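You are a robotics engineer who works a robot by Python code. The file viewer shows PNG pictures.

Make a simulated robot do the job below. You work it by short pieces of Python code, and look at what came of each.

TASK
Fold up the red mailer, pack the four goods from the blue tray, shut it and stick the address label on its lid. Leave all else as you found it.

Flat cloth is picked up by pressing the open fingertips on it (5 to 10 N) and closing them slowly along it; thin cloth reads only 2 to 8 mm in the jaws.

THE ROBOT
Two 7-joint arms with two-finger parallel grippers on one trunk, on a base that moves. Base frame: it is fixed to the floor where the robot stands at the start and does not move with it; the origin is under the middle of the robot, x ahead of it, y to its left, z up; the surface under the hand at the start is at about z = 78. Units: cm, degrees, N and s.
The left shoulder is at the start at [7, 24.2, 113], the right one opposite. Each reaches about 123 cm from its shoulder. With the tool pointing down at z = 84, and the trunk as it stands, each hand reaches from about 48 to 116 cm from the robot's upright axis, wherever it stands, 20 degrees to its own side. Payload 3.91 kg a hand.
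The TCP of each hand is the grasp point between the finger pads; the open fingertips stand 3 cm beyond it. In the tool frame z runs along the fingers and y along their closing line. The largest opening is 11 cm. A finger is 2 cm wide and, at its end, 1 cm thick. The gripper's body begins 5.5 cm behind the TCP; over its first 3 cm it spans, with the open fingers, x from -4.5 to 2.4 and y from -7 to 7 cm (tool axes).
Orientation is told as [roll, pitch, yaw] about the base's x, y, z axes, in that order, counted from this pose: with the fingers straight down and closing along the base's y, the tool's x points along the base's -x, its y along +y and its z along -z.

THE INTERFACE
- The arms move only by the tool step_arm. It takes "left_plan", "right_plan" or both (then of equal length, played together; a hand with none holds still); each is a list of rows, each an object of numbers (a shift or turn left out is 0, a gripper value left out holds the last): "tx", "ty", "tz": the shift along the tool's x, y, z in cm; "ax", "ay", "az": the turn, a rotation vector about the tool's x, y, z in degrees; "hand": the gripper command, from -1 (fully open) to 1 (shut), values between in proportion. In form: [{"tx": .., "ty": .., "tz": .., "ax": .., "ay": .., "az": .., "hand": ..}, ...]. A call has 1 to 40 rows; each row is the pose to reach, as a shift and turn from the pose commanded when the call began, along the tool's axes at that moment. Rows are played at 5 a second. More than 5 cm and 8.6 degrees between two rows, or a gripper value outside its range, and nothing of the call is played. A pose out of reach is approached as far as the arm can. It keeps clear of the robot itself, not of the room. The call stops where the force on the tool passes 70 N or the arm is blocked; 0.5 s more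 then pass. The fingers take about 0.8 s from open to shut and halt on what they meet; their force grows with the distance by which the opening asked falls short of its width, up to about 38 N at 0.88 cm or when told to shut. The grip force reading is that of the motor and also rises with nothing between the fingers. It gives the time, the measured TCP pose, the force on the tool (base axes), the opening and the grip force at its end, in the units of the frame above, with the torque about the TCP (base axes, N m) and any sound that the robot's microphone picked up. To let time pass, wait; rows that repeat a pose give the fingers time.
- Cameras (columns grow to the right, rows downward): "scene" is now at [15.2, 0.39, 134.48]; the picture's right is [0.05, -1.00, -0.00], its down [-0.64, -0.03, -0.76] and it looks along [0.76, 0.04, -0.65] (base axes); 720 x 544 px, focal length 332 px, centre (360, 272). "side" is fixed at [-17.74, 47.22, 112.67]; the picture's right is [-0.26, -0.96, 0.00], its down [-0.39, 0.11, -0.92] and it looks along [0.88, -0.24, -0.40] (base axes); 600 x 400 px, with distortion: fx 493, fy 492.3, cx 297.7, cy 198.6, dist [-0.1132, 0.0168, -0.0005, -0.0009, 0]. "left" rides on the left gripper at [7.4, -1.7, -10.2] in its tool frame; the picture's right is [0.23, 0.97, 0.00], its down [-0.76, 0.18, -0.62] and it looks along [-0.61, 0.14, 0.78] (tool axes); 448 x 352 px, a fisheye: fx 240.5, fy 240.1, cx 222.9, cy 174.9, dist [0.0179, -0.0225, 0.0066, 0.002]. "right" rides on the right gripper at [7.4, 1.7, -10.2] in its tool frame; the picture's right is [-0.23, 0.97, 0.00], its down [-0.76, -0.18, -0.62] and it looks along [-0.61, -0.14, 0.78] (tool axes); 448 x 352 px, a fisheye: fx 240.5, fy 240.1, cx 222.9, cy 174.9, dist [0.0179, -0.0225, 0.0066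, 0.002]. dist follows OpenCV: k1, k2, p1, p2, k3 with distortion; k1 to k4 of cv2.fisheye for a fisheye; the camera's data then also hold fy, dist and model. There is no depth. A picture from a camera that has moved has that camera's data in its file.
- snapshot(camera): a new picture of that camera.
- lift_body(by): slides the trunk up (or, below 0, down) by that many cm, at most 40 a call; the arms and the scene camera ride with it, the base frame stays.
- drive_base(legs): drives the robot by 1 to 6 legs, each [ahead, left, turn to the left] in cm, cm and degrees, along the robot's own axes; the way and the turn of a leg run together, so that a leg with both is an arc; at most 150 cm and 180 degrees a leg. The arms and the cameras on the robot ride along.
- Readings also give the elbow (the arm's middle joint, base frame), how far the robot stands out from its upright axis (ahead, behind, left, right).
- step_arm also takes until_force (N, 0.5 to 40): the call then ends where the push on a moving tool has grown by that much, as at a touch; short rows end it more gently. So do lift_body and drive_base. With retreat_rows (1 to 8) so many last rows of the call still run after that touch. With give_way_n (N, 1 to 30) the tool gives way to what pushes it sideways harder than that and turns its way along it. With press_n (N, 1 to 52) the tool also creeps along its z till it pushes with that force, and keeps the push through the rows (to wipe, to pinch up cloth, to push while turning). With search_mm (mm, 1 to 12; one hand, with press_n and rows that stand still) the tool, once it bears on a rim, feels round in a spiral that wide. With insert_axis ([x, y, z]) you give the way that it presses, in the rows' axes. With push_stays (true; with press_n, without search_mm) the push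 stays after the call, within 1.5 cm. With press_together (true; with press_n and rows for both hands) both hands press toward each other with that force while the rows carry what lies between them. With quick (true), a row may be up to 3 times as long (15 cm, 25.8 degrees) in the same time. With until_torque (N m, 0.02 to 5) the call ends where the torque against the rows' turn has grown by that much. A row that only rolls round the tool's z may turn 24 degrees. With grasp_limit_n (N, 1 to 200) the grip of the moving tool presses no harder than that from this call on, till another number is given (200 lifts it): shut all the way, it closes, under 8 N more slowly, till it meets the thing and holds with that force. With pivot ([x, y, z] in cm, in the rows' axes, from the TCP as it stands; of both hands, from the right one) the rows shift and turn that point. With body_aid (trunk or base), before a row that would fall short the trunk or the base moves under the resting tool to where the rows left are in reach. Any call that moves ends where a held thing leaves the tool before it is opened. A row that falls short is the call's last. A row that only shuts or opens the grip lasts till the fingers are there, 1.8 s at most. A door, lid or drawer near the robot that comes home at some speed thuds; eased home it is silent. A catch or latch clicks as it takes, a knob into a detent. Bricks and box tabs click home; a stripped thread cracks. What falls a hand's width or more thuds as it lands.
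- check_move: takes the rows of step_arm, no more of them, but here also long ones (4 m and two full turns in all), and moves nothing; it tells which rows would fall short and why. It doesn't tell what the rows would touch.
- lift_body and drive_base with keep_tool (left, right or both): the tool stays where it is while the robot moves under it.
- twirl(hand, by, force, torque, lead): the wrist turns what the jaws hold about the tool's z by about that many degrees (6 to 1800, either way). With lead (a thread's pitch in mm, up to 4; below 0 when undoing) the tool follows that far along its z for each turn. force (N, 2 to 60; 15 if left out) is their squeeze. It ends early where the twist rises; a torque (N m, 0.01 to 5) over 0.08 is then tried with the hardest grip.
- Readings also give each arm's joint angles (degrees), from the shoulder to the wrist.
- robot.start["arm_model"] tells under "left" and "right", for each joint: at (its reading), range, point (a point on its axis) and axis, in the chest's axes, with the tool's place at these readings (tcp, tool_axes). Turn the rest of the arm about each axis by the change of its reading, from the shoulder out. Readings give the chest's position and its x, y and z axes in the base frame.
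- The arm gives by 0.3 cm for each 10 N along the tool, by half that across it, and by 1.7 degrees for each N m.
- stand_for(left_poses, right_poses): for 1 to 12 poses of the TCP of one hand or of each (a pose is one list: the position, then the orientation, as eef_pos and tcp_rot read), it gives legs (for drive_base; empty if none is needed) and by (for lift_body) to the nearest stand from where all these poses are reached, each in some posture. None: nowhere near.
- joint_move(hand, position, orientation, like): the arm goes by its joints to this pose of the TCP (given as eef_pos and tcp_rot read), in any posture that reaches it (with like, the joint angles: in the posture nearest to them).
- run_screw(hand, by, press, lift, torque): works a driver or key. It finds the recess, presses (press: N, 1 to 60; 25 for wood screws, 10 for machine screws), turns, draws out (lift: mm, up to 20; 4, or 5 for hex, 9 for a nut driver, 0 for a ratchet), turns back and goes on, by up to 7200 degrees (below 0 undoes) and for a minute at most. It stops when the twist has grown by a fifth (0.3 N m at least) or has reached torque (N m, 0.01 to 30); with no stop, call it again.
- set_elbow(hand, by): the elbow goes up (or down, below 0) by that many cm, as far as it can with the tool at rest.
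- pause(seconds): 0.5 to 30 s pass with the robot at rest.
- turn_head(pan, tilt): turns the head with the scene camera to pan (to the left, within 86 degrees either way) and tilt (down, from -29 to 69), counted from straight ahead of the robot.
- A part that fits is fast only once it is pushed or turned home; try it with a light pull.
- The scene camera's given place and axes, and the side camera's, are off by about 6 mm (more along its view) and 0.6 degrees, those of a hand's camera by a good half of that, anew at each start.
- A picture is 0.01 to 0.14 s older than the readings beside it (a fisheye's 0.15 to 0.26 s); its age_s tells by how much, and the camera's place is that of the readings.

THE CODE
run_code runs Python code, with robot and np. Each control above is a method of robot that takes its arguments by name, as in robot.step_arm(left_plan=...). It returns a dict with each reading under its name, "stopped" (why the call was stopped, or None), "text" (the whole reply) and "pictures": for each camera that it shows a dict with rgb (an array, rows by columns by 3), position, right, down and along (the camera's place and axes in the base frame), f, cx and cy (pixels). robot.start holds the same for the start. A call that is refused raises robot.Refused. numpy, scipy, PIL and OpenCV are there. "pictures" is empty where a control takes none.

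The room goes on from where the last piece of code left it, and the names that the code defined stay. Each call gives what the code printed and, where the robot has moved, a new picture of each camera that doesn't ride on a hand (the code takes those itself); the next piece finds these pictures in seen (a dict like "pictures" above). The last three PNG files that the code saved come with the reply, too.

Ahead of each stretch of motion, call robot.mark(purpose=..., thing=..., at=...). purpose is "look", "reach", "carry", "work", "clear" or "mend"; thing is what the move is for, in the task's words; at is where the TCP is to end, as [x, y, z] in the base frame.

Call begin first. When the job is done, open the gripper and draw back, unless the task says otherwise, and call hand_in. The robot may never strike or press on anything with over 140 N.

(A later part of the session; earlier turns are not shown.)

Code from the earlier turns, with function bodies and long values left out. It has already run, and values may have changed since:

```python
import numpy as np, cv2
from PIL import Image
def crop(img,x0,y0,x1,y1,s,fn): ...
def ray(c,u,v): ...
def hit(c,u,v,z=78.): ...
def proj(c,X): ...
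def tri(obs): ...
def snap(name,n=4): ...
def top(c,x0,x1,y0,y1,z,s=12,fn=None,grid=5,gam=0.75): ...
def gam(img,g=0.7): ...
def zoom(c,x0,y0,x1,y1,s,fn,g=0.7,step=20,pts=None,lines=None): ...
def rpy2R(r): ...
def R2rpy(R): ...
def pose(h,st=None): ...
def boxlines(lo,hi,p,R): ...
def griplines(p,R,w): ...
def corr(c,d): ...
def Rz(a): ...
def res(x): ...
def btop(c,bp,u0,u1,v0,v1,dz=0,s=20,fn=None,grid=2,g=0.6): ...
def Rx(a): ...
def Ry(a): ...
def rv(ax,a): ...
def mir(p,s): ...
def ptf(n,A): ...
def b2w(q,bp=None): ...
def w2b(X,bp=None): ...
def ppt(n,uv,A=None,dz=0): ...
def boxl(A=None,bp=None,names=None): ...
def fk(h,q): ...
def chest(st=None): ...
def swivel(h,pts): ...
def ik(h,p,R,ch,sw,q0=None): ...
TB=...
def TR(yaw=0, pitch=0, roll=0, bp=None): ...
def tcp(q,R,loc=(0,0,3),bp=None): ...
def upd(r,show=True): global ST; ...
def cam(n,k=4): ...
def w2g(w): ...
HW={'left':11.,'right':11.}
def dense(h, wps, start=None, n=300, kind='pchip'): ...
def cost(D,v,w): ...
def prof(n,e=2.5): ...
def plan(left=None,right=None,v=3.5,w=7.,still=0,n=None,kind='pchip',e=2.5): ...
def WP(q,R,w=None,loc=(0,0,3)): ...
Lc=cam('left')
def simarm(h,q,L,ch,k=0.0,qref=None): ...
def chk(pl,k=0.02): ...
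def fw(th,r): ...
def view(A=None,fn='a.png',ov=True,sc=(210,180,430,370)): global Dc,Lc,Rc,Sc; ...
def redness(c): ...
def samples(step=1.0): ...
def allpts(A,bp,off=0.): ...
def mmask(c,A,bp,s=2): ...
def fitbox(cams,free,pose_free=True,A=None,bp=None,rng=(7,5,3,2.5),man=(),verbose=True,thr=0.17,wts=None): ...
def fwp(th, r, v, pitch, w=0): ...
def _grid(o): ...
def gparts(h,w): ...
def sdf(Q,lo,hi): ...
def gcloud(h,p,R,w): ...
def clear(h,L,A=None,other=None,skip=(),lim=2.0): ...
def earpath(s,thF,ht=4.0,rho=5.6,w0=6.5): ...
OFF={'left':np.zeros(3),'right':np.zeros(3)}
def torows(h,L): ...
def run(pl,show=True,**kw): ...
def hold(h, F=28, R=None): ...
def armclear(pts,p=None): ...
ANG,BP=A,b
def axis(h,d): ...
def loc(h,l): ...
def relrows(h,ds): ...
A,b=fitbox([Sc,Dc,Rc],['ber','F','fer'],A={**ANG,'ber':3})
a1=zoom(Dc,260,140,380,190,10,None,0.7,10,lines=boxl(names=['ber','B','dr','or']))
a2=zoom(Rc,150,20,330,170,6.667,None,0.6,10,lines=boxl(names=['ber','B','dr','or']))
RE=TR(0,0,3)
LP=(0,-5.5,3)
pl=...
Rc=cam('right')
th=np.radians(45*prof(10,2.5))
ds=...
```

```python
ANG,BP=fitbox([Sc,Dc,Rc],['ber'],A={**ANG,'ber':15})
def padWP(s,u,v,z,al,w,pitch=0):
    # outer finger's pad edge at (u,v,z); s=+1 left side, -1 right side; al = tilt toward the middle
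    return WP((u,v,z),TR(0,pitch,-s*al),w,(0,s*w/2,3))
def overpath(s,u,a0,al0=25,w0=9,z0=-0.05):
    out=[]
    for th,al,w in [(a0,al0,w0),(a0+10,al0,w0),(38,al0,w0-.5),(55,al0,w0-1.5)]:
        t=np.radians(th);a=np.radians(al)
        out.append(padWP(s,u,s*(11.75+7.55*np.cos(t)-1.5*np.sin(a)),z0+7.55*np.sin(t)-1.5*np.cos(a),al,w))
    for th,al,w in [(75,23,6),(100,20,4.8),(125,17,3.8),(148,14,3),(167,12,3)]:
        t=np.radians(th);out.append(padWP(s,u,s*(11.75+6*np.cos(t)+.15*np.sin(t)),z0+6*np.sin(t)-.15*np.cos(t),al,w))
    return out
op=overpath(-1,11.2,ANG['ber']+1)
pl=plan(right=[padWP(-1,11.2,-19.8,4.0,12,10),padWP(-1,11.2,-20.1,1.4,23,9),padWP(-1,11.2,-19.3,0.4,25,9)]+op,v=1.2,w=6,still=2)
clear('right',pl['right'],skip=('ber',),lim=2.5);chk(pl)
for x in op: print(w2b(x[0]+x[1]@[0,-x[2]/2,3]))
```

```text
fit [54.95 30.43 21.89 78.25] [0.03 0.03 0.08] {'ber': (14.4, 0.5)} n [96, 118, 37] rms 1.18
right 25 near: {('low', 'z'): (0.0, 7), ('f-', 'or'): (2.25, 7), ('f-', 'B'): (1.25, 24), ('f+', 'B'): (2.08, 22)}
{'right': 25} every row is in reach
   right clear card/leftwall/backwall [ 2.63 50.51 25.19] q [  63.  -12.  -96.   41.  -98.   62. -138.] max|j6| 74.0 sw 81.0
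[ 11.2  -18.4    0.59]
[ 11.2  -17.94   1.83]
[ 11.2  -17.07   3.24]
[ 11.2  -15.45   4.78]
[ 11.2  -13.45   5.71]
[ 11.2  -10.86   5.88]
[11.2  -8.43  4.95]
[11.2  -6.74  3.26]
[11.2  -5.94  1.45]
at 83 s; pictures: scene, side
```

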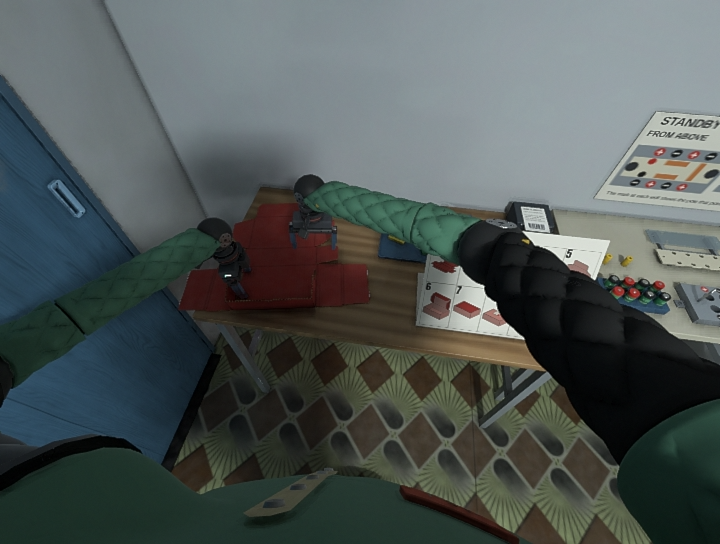

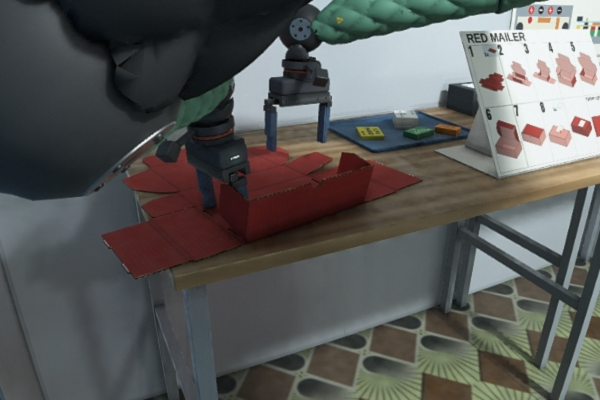

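```python
op=overpath(-1,11.2,ANG['ber']+1,23,10)
pl=plan(right=[padWP(-1,11.2,-19.8,4.0,12,10),padWP(-1,11.2,-20.1,1.4,21,10),padWP(-1,11.2,-19.3,0.4,23,10)]+op,v=1.1,w=6,still=2)
robot.mark(purpose='work',thing='red mailer right back ear',at=list(op[-1][0]))
r=run(pl)
ANG['ber']=166
view(sc=(170,170,390,360))
```

```text
t 88.1 stopped: None
  left tip(b) [1.73 9.49 0.21] rpy [  0.   -5.9 -66. ] F(b) [-7.32 -2.66 39.7 ] T [0.19 0.17 0.1 ] w 9.04 gf 0.1 
     el [3.79, 51.66, 110.43] q [18.3, 51.4, -36.5, 93.8, 56.8, -77.5, -51.2]
  right tip(b) [11.15 -4.6   1.69] rpy [12.   0.1 22.2] F(b) [-0.21 -0.78  1.5 ] T [ 0.   -0.02  0.02] w 3.02 gf 0.0 
     el [47.13, -17.07, 116.71] q [59.5, -11.2, -87.1, 43.6, -108.5, 66.2, -137.6]
  >> right joints allow a turn about the tool's z of: [320.0, -30.0]
   right err(b) [-0.05 -0.13 -0.07] swivel 70 clear [13.54 50.62 28.16] chest z 143.08
at 88 s; pictures: scene, side, a.png
```

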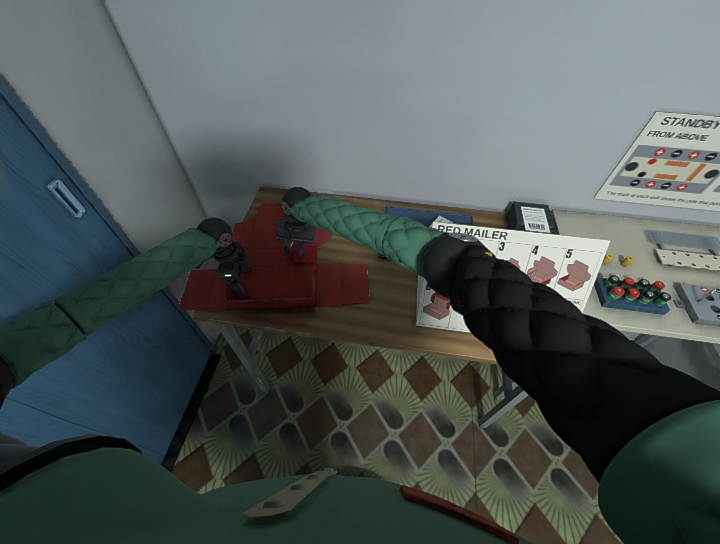

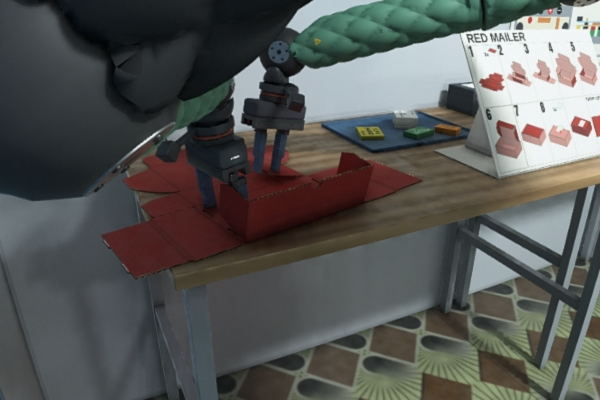

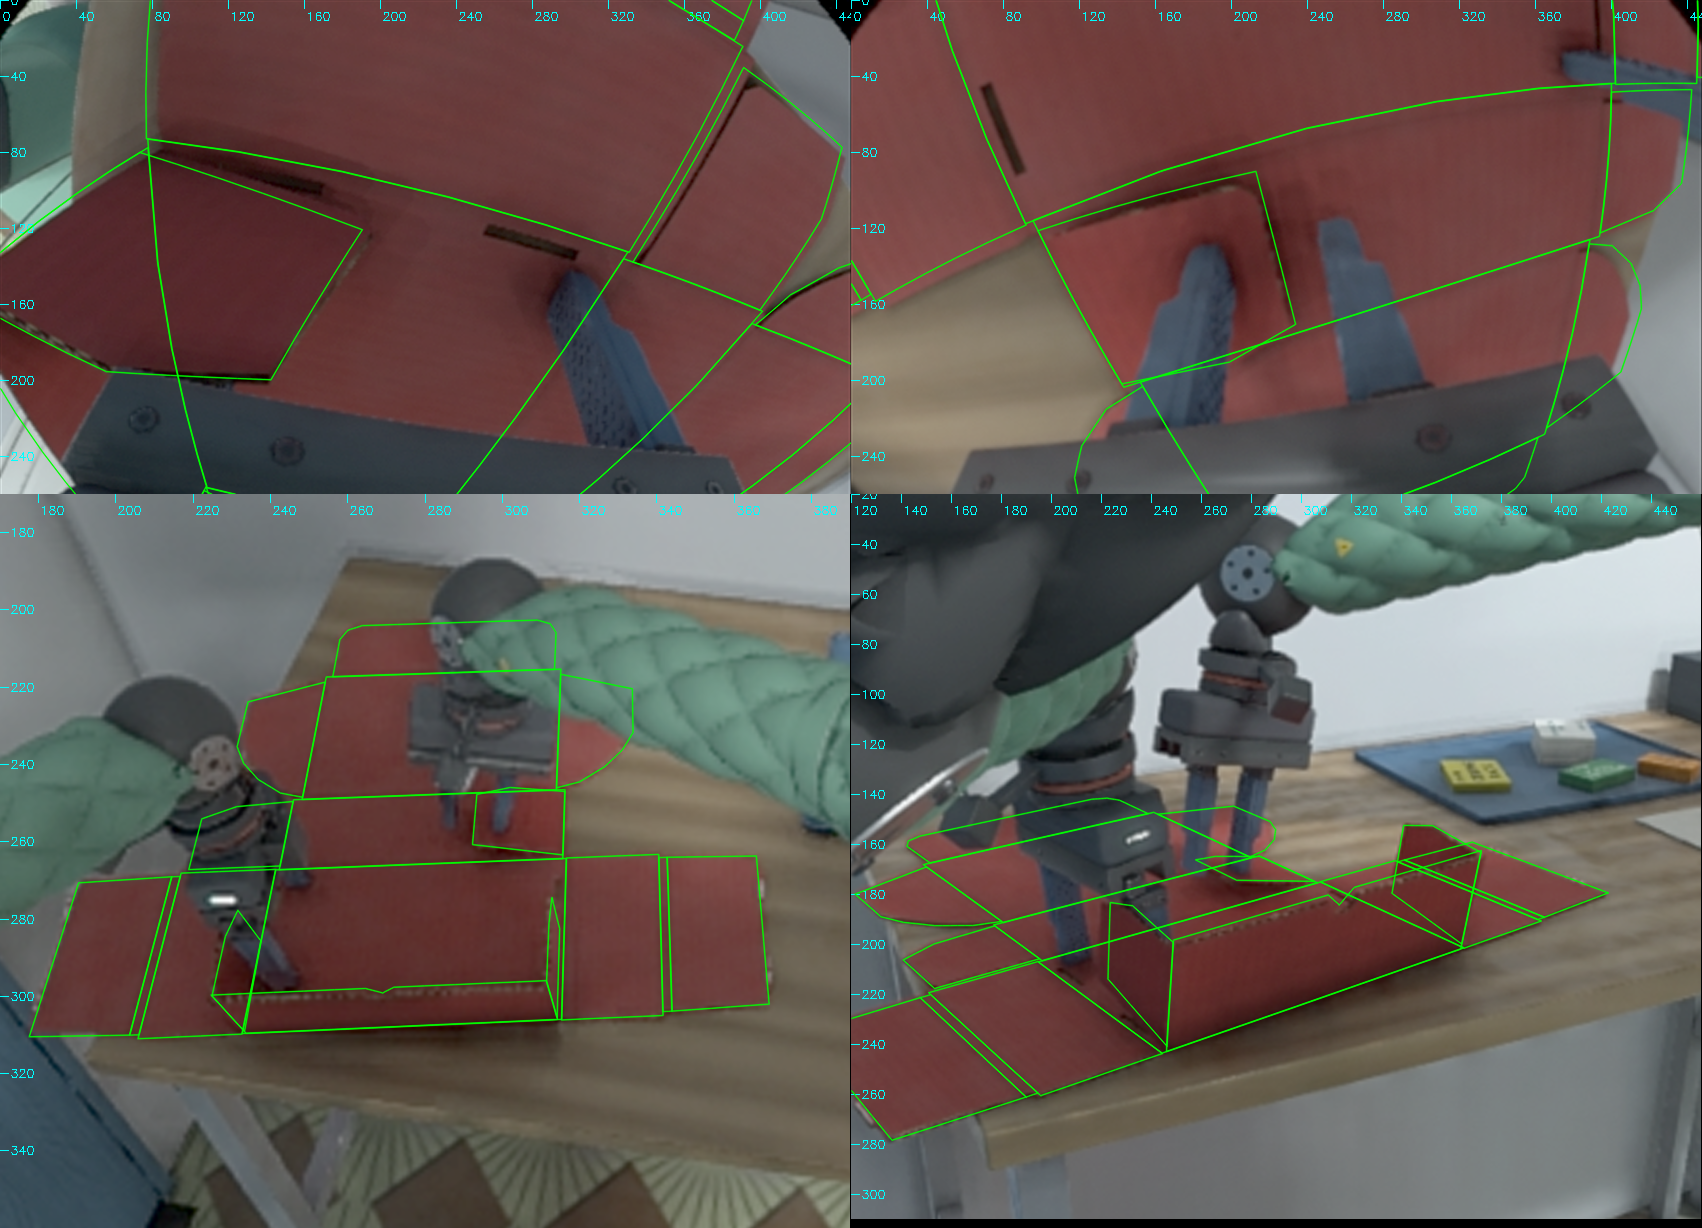

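```python
R0_=TR(0,0,0)
rw=[padWP(-1,11.2,-5.85,1.1,12,3),padWP(-1,11.2,-7.2,3.9,10,3.5),padWP(-1,11,-9.8,6.3,8,4.5),padWP(-1,10.3,-10.3,8.8,5,6),WP((5,-5,7.5),TR(0,0,1),8.5),WP((2,-4.3,4),R0_,9),WP((2,-4.3,0.8),R0_,9)]
lw=[WP((1.7,9.3,6),TR(-90,0,-6),9),WP((3,11,10.5),TR(-78,0,-8),9),WP((8,16.5,10),TR(-40,0,-15),9),padWP(1,11.2,24,5,22,9)]
pl=plan(left=lw,right=rw,v={'left':2.5,'right':1.6},w=7)
A2={**ANG,'ber':90}
clear('left',pl['left'],A2,other=pl['right'],lim=2);clear('right',pl['right'],A2,other=pl['left'],lim=2);chk(pl)
```

```text
left 19 near: {('f+', 'base'): (0.6, 0), ('f-', 'base'): (0.6, 0), ('f+', 'B'): (0.93, 0), ('f-', 'fel'): (0.38, 0), ('body', 'fel'): (1.07, 0), ('f+', 'bel'): (1.7, 0), ('f+', 'ol'): (1.55, 0), ('f-', 'ol'): (1.82, 0), ('low', 'z'): (0.58, 0)}
right 19 near: {('f+', 'B'): (1.79, 0), ('f-', 'B'): (0.95, 0), ('body', 'ber'): (1.07, 0), ('low', 'z'): (0.8, 18), ('f-', 'ber'): (0.7, 6), ('f+', 'base'): (0.8, 18), ('f-', 'base'): (0.8, 18)}
{'left': 19, 'right': 19} every row is in reach
   left clear card/leftwall/backwall [47.12  7.59 34.1 ] q [ 21.  48. -19.  76.  72. -82.  12.] max|j6| 84.0 sw 59.0
   right clear card/leftwall/backwall [12.63 49.67 27.65] q [  65.   -9. -104.   58. -107.   69. -119.] max|j6| 74.0 sw 87.0
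at 88 s; pictures: scene, side
```

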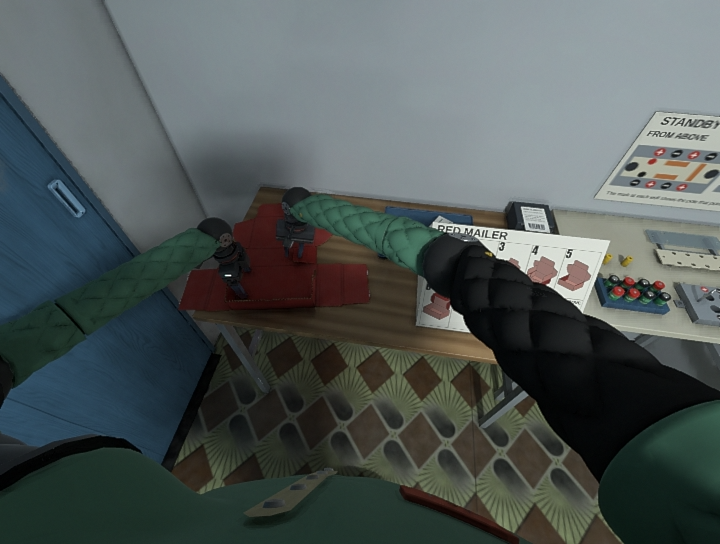

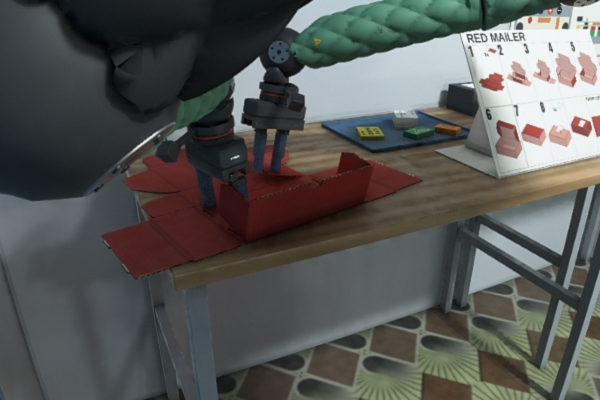

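```python
pr_=plan(right=rw[1:],v=1.6,w=7)['right'];pr_=[rw[0],rw[0]]+pr_
pl_=plan(left=lw,v=2.8,w=8)['left']
pL,RL=pose('left');nh=7
pl_=[(pL+OFF['left'],RL,HW['left'])]*nh+pl_
n=max(len(pl_),len(pr_));pl={'left':pl_+pl_[-1:]*(n-len(pl_)),'right':pr_+pr_[-1:]*(n-len(pr_))}
clear('left',pl['left'][nh:],A2,other=pl['right'][nh:],lim=1)
robot.mark(purpose='reach',thing='red mailer base',at=list(rw[-1][0]))
r=run(pl)
ANG['ber']=90
view(sc=(170,170,390,360))
A,b=fitbox([Sc,Dc,Lc,Rc],['ber','F'])
```

```text
left 17 near: {('f+', 'base'): (0.65, 0), ('f-', 'base'): (0.65, 0), ('f+', 'B'): (0.97, 0), ('f-', 'fel'): (0.39, 0), ('low', 'z'): (0.64, 0)}
t 93.4 stopped: None
  left tip(b) [11.07 19.82  6.22] rpy [-22.3   0.2  21.8] F(b) [ 0.11  0.28 -0.2 ] T [-0.    0.02  0.  ] w 9.04 gf 0.0 
     el [4.65, 50.91, 109.85] q [18.8, 48.6, -17.2, 78.7, 72.1, -82.7, 12.8]
  right tip(b) [ 1.87 -4.23  0.71] rpy [-0.1  0.1 21.7] F(b) [-0.02 -0.32  0.2 ] T [ 0.02 -0.04 -0.01] w 8.91 gf 0.0 
     el [48.03, -20.73, 116.06] q [59.4, -7.3, -94.4, 60.7, -117.4, 75.3, -119.1]
  >> left joints allow a turn about the tool's z of: [180.0, -230.0]
  >> right joints allow a turn about the tool's z of: [250.0, -50.0]
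   left err(b) [-0.12  0.   -0.47] swivel 59 clear [62.24 10.77 34.45] chest z 143.16
   right err(b) [-0.12  0.07 -0.09] swivel 75 clear [14.66 49.6  37.69] chest z 143.16
fit [55.05 30.38 21.54 78.25] [0.03 0.04 0.07] {'ber': (92.2, 2.0), 'F': (80.7, 1.3)} n [115, 106, 66, 19] rms 1.07
at 93 s; pictures: scene, side, a.png
```

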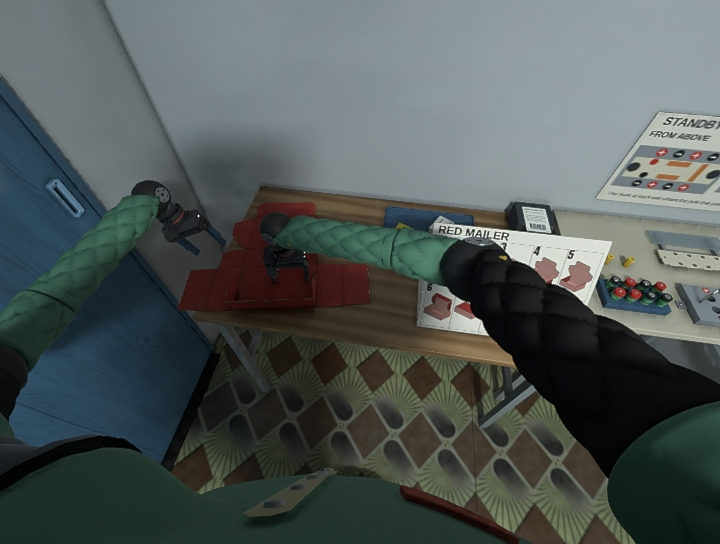

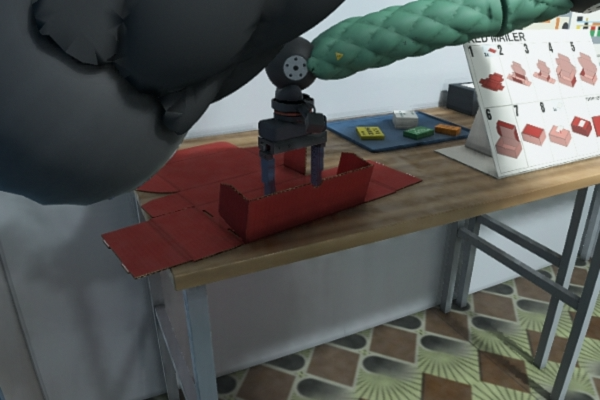

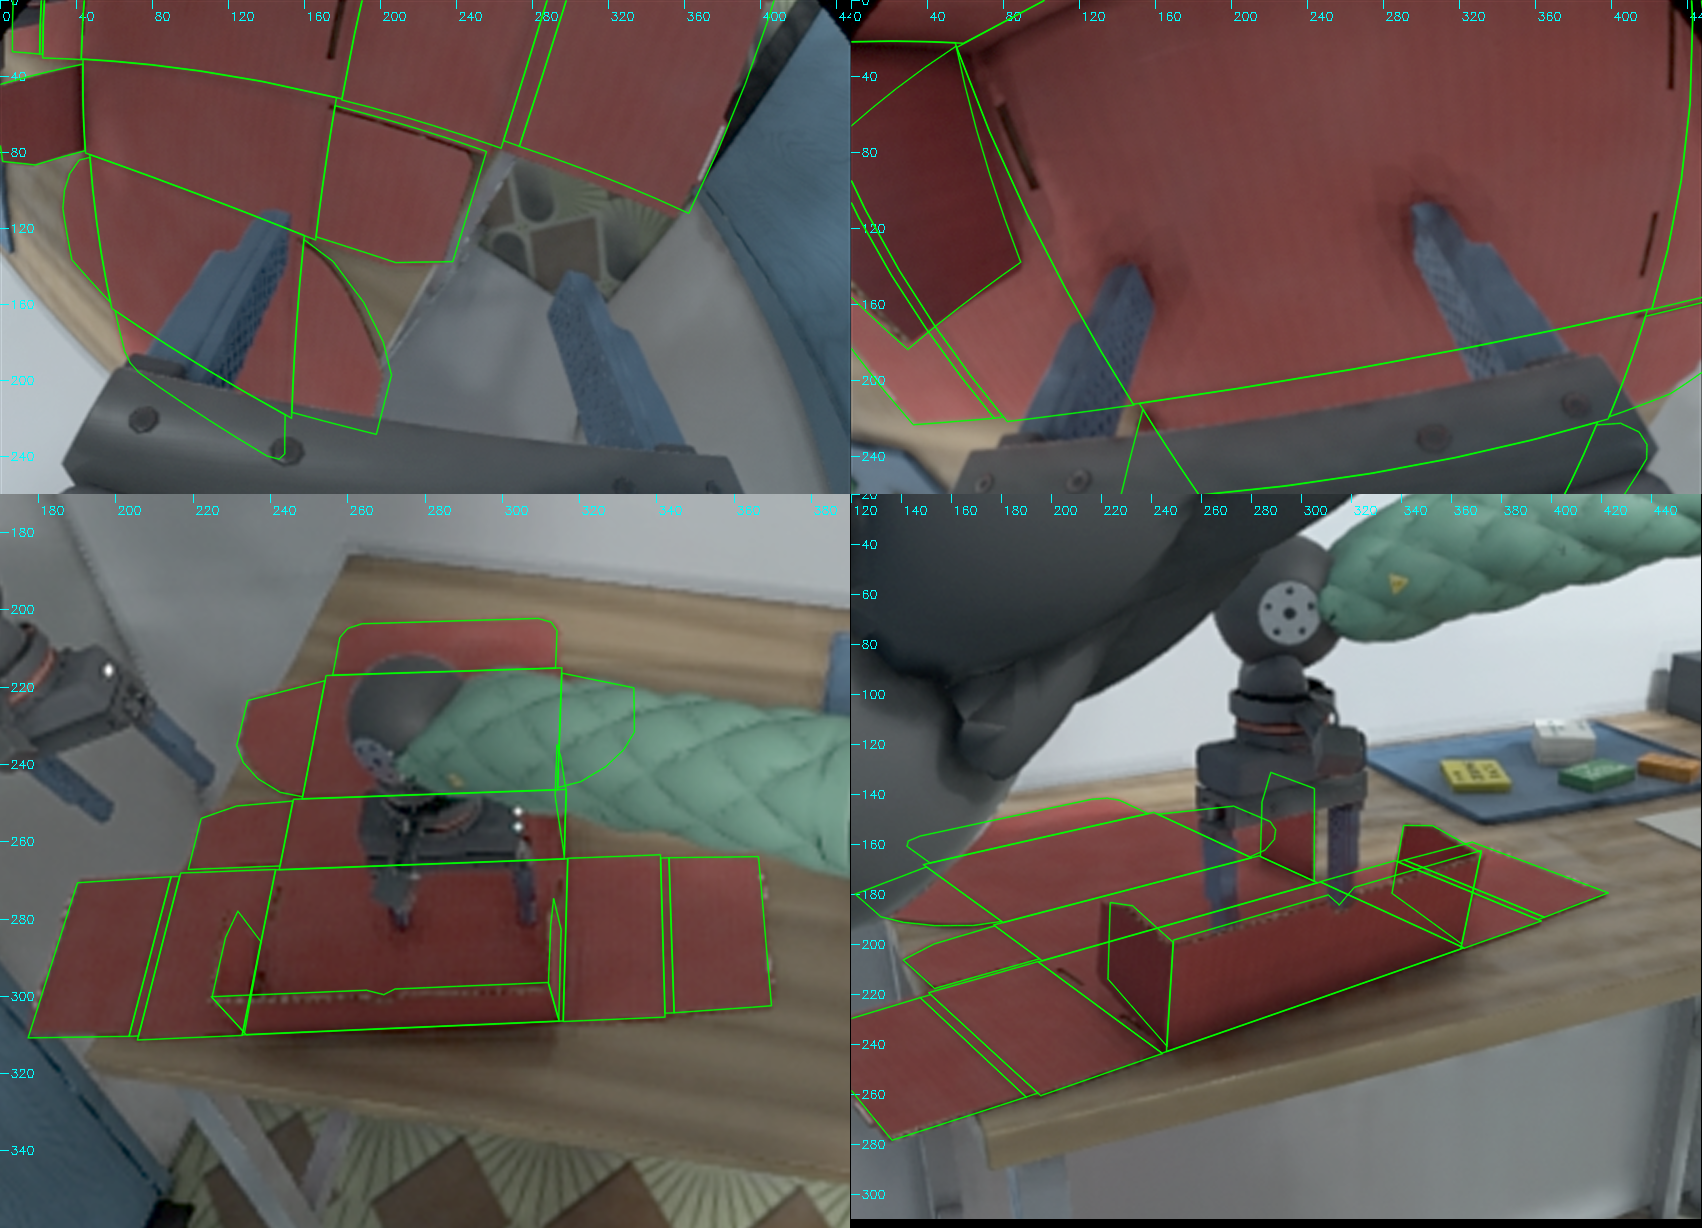

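```python
ANG,BP=A,b;ANG['F']=79.5;ANG['fel']=90
robot.mark(purpose='carry',thing='red mailer',at=list(tcp((2,-1,0),TR())))
ds=[(0,0,-0.4),(0,0,-0.7),(0,0,-0.7),(0,0,-0.7)]+[(0,3.3*f,-0.7) for f in prof(6,2)]
upd(robot.step_arm(right_plan=relrows('right',ds),press_n=12,push_stays=True))
upd(robot.step_arm(right_plan=[{}]*2,press_n=36,push_stays=True),False);OFF['right']=np.array([0,0,-1.4])
BP=BP+np.r_[(Rz(BP[2])@[0,3,0])[:2],0,0]
view(sc=(160,170,380,360))
A,b=fitbox([Sc,Dc,Lc,Rc],['ber','F'])
btop(Lc,b,2,24,8,30,-0.1,40,'b.png',1);print('table corners in box frame',w2b(TB['FL'],b),w2b(TB['BL'],b))
```

```text
t 95.7 stopped: None
  left tip(b) [10.87 19.97  6.22] rpy [-22.2   0.1  21.7] F(b) [ 1.23 -0.16  0.4 ] T [ 0.02 -0.01 -0.02] w 9.04 gf 0.1 
     el [5.03, 50.97, 109.74] q [18.9, 48.5, -17.3, 78.4, 72.0, -82.7, 12.6]
  right tip(b) [ 2.13 -0.94  0.05] rpy [ 0.   0.  21.7] F(b) [-0.15 -3.92 14.2 ] T [ 0.12  0.05 -0.02] w 8.91 gf 0.1 
     el [46.68, -17.17, 115.93] q [58.8, -11.3, -94.9, 55.6, -117.2, 74.3, -119.8]
  >> right joints allow a turn about the tool's z of: [230.0, -50.0]
fit [54.7  31.52 21.3  78.25] [0.03 0.04 0.08] {'ber': (91.0, 4.3), 'F': (80.4, 1.3)} n [91, 90, 52, 15] rms 0.98
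table corners in box frame [-9.32 22.33 -0.25] [48.76 10.66 -0.25]
at 96 s; pictures: scene, side, a.png, b.png
```

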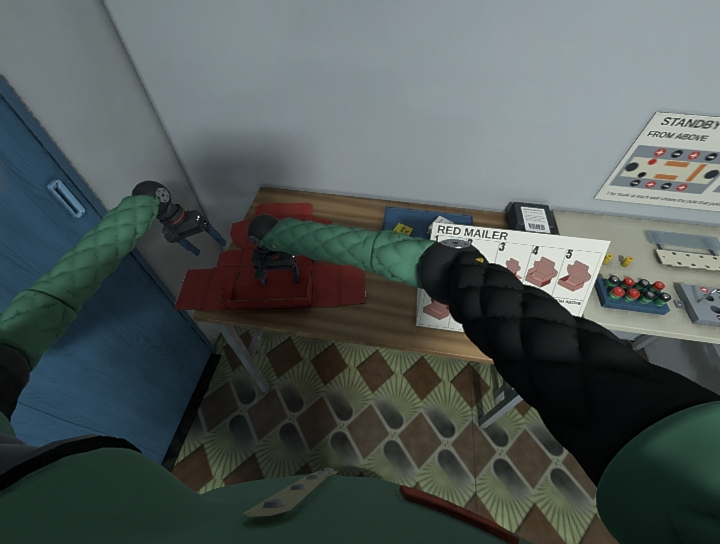

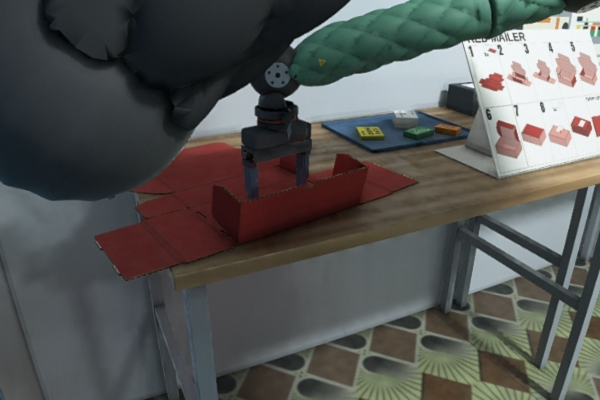

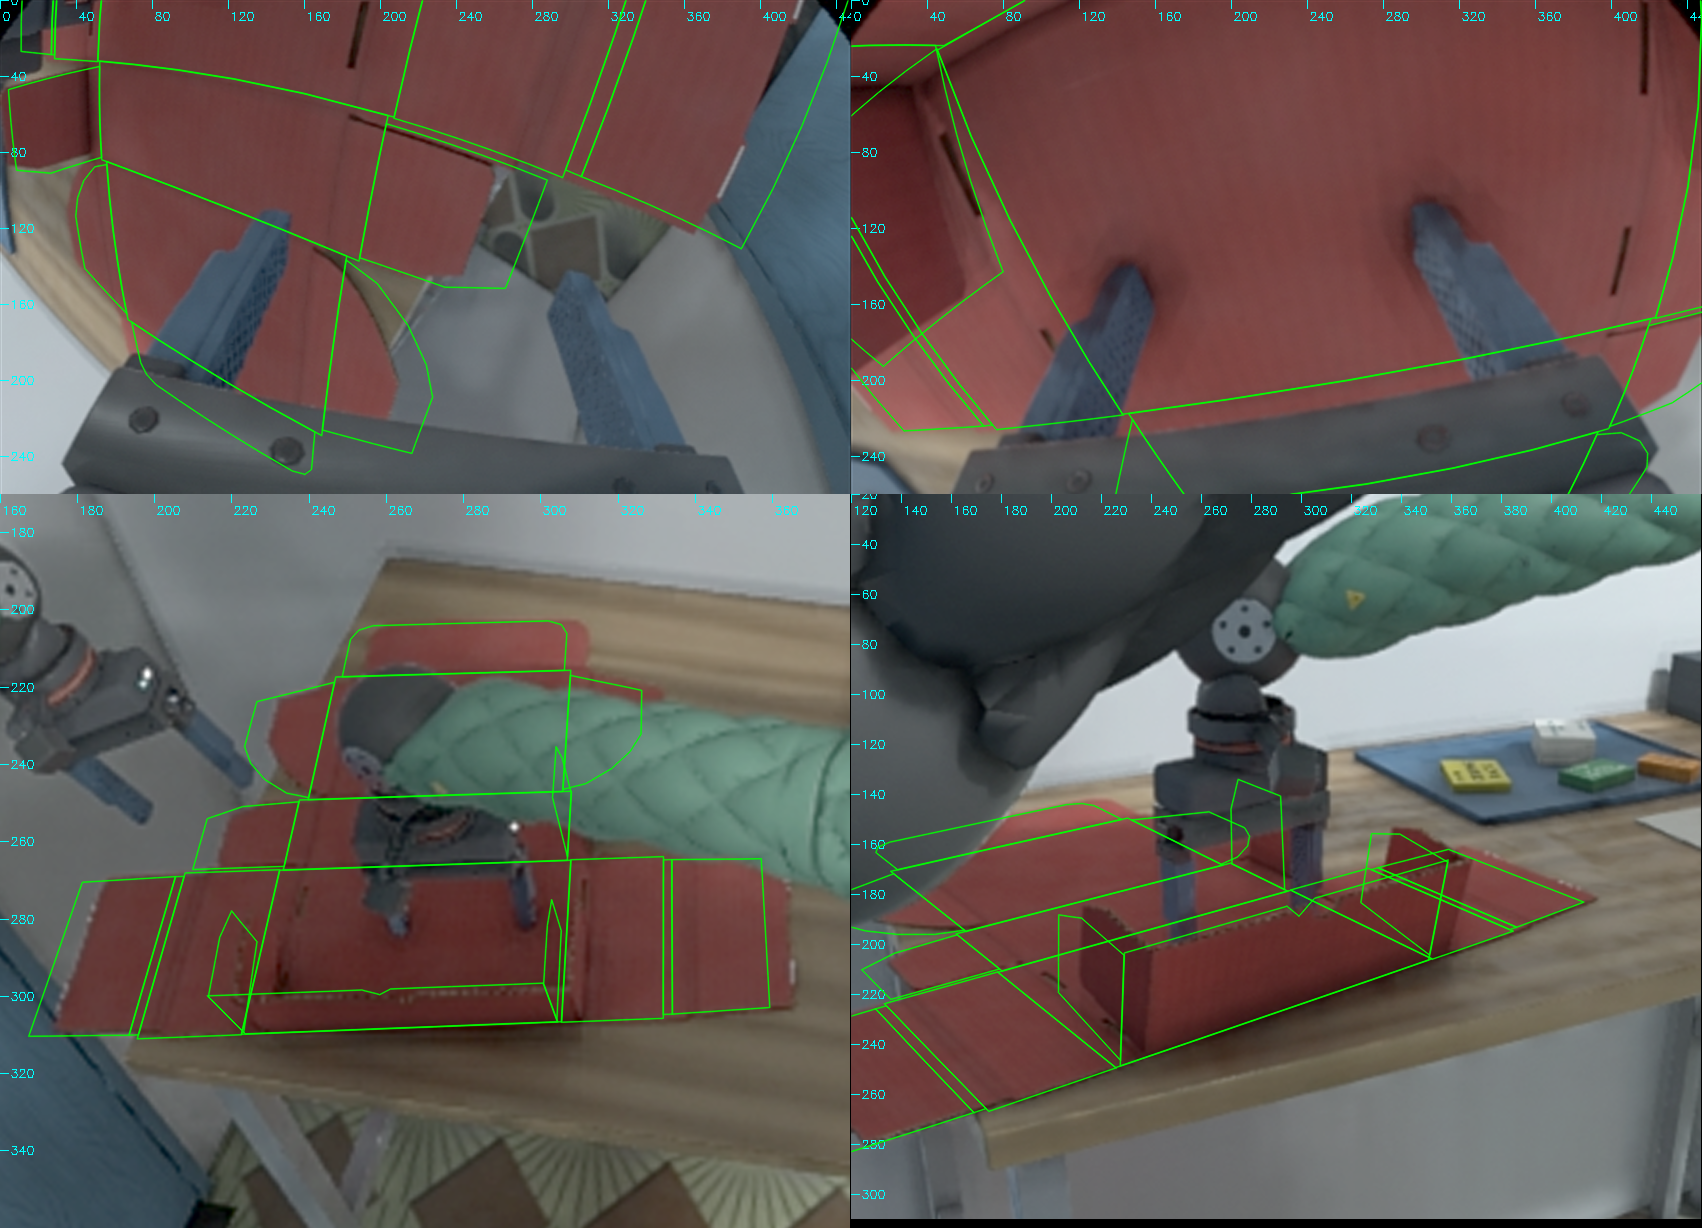

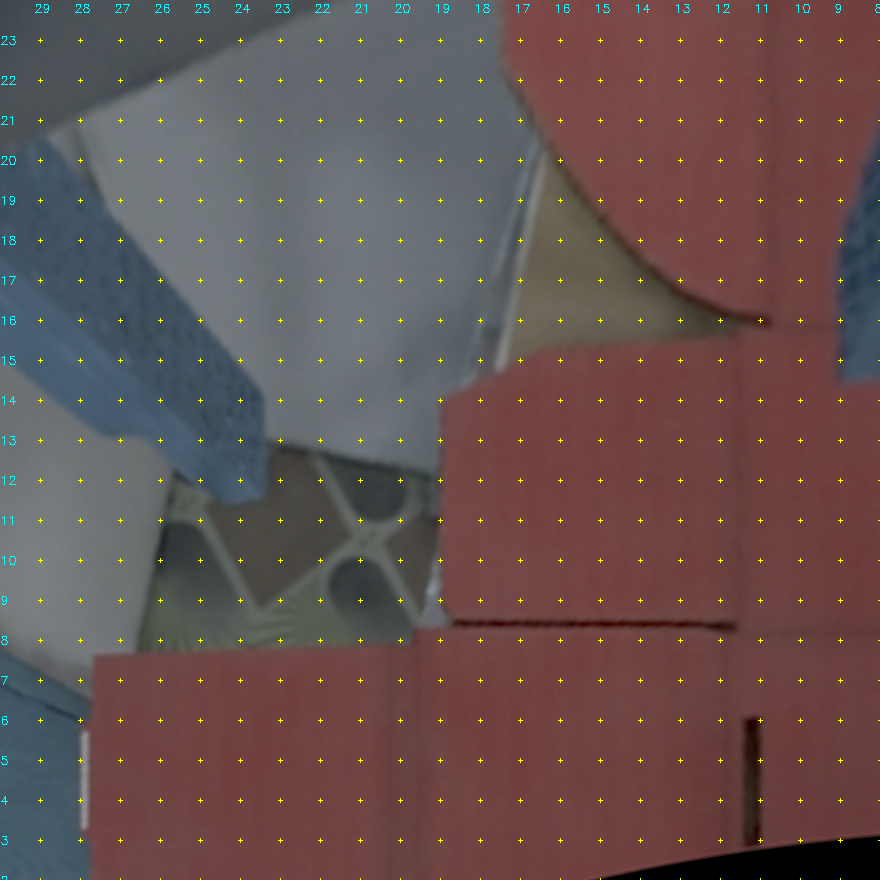

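```python
ANG=A;ANG['F']=79.5;ANG['fel']=90
BP=b+np.r_[(Rz(b[2])@[0.15,-0.22,0])[:2],0,0]
def overL(u):
    out=[padWP(1,u,20.6,1.5,25,9),padWP(1,u,20.3,-1.0,26,9),padWP(1,u,19.3,-1.35,26,9)]
    for th,al,w,l,uu in [(0,26,9,1.05,u),(12,26,9,1.15,u),(25,26,9,1.3,u),(40,26,8.5,1.5,u-.2),(56,25,7.5,1.5,u-.4)]:
        t=np.radians(th);a=np.radians(al)
        out.append(padWP(1,uu,11.75+7.5*np.cos(t)-l*np.sin(a),-0.1+7.5*np.sin(t)-l*np.cos(a),al,w))
    for th,al,w in [(75,23,6),(100,20,4.8),(125,17,3.8),(148,14,3),(169.5,12,3)]:
        t=np.radians(th);out.append(padWP(1,u-.7,11.75+6*np.cos(t)+.15*np.sin(t),-0.05+6*np.sin(t)-.15*np.cos(t),al,w))
    return out
op=overL(12.3)
pl=plan(left=op,v=1.0,w=6,still=2)
clear('left',pl['left'],skip=('bel',),lim=3);chk(pl)
print(np.array([w2b(p+R@[0,w/2,3]) for p,R,w in pl['left'][:16]]))
```

```text
left 31 near: {('low', 'z'): (-1.72, 8), ('f-', 'B'): (1.82, 28), ('body', 'otherhand'): (2.37, 24), ('cam', 'otherhand'): (-0.62, 30), ('wrist', 'otherhand'): (0.53, 30), ('f+', 'B'): (0.99, 30), ('f+', 'base'): (2.87, 28)}
{'left': 31} every row is in reach
   left clear card/leftwall/backwall [46.98 11.86 29.99] q [ 25.  38. -27.  78.  54. -84.  24.] max|j6| 85.0 sw 52.0
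[[10.49 23.1   4.63]
 [10.82 22.67  4.34]
 [11.36 22.    3.78]
 [11.83 21.38  3.1 ]
 [12.18 20.87  2.29]
 [12.3  20.57  1.34]
 [12.3  20.47  0.34]
 [12.3  20.38 -0.65]
 [12.3  19.76 -1.28]
 [12.3  18.85 -1.13]
 [12.3  18.66 -0.19]
 [12.3  18.49  0.77]
 [12.31 18.1   1.66]
 [12.23 17.56  2.54]
 [12.1  16.81  3.4 ]
 [11.99 15.96  4.25]]
at 96 s; pictures: scene, side
```

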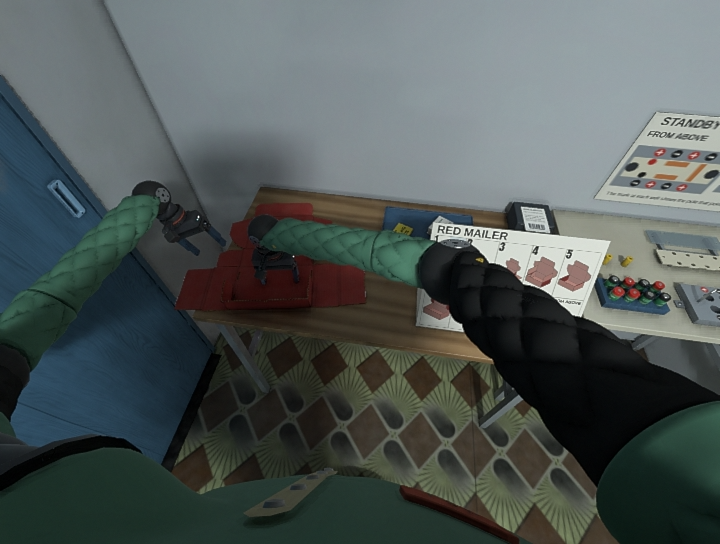

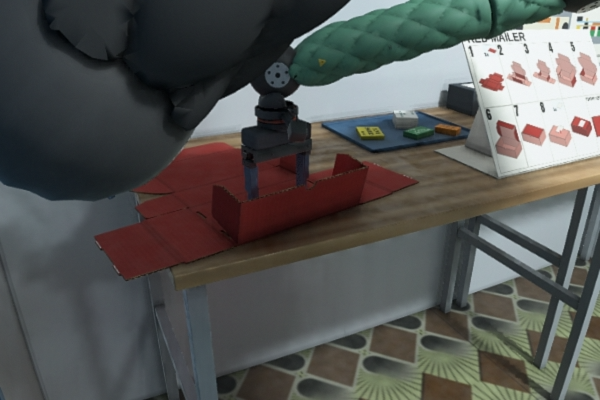

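```python
def overL(u):
    out=[padWP(1,u,20.6,1.5,25,9),padWP(1,u,20.3,-1.0,26,9),padWP(1,u,19.3,-1.35,26,9)]
    for th,al,w,l,uu in [(0,26,9,1.05,u),(12,26,9,1.15,u),(25,26,9,1.3,u),(40,26,8.5,1.5,u-.2),(56,26,7.5,1.5,u-.4)]:
        t=np.radians(th);a=np.radians(al)
        out.append(padWP(1,uu,11.75+7.5*np.cos(t)-l*np.sin(a),-0.1+7.5*np.sin(t)-l*np.cos(a),al,w))
    for th,al,w,pt in [(75,26,6,-2),(100,26,4.6,-5),(125,27,3.2,-8),(148,28,2.2,-10),(166.5,28,2,-10)]:
        t=np.radians(th);out.append(padWP(1,u-.7,11.75+6.2*np.cos(t)+.15*np.sin(t),6.2*np.sin(t)-.15*np.cos(t)+0.1*(th>140),al,w,pt))
    return out
op=overL(12.3)
pl=plan(left=op,v=1.0,w=6,still=2)
clear('left',pl['left'],skip=('bel',),lim=3);chk(pl)
p,R,w=op[-1];print([w2b(p+R@np.array(l)) for l in[(1,w/2,3),(-1,w/2,3),(1,w/2+.8,3),(-1,w/2+.8,3)]])
```

```text
left 30 near: {('low', 'z'): (-1.73, 8), ('f-', 'B'): (2.46, 27), ('f+', 'B'): (1.07, 29), ('f+', 'base'): (2.99, 29)}
{'left': 30} every row is in reach
   left clear card/leftwall/backwall [50.64 11.86 28.94] q [ 27.  36. -21.  69.  70. -89.  17.] max|j6| 90.0 sw 48.0
[array([10.62,  5.76,  1.87]), array([12.58,  5.76,  1.52]), array([10.55,  6.46,  1.5 ]), array([12.52,  6.46,  1.15])]
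at 96 s; pictures: scene, side
```

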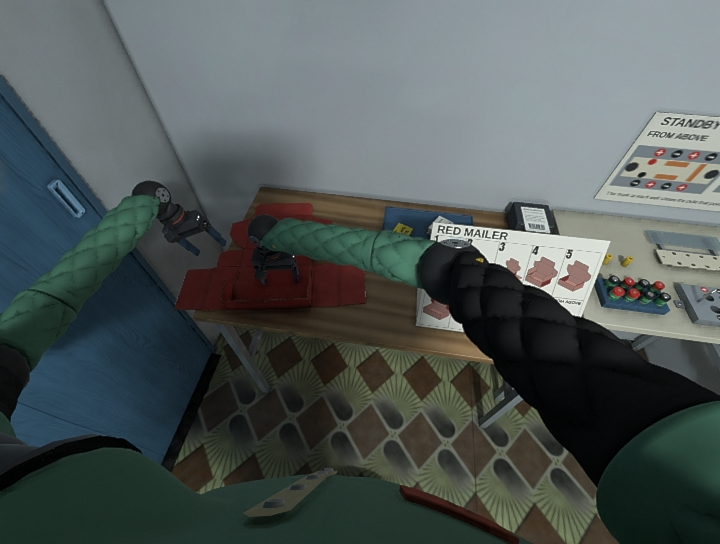

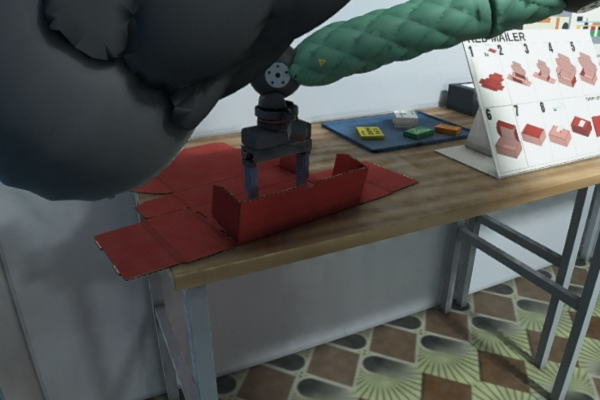

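```python
robot.mark(purpose='work',thing='red mailer left back ear',at=list(op[-1][0]))
r=run(pl)
ANG['bel']=168
view(sc=(160,170,380,360))
```

```text
t 102.6 stopped: None
  left tip(b) [11.89  4.95  2.25] rpy [-27.6  10.   21.2] F(b) [ 0.3  -0.33  0.1 ] T [ 0.02 -0.03  0.04] w 1.98 gf 0.1 
     el [13.8, 43.81, 105.45] q [26.5, 37.3, -23.0, 70.5, 71.5, -88.1, 17.8]
  right tip(b) [ 1.91 -1.86  0.02] rpy [ 0.   0.  21.7] F(b) [ -3.36 -10.82  36.9 ] T [0.02 0.05 0.  ] w 8.9 gf 0.0 
     el [46.05, -16.87, 115.84] q [58.7, -11.9, -95.0, 54.6, -117.0, 74.2, -120.3]
  >> left joints allow a turn about the tool's z of: [190.0, -160.0]
   left err(b) [0.21 0.06 0.11] swivel 50 clear [50.63 19.65 29.  ] chest z 143.23
at 103 s; pictures: scene, side, a.png
```

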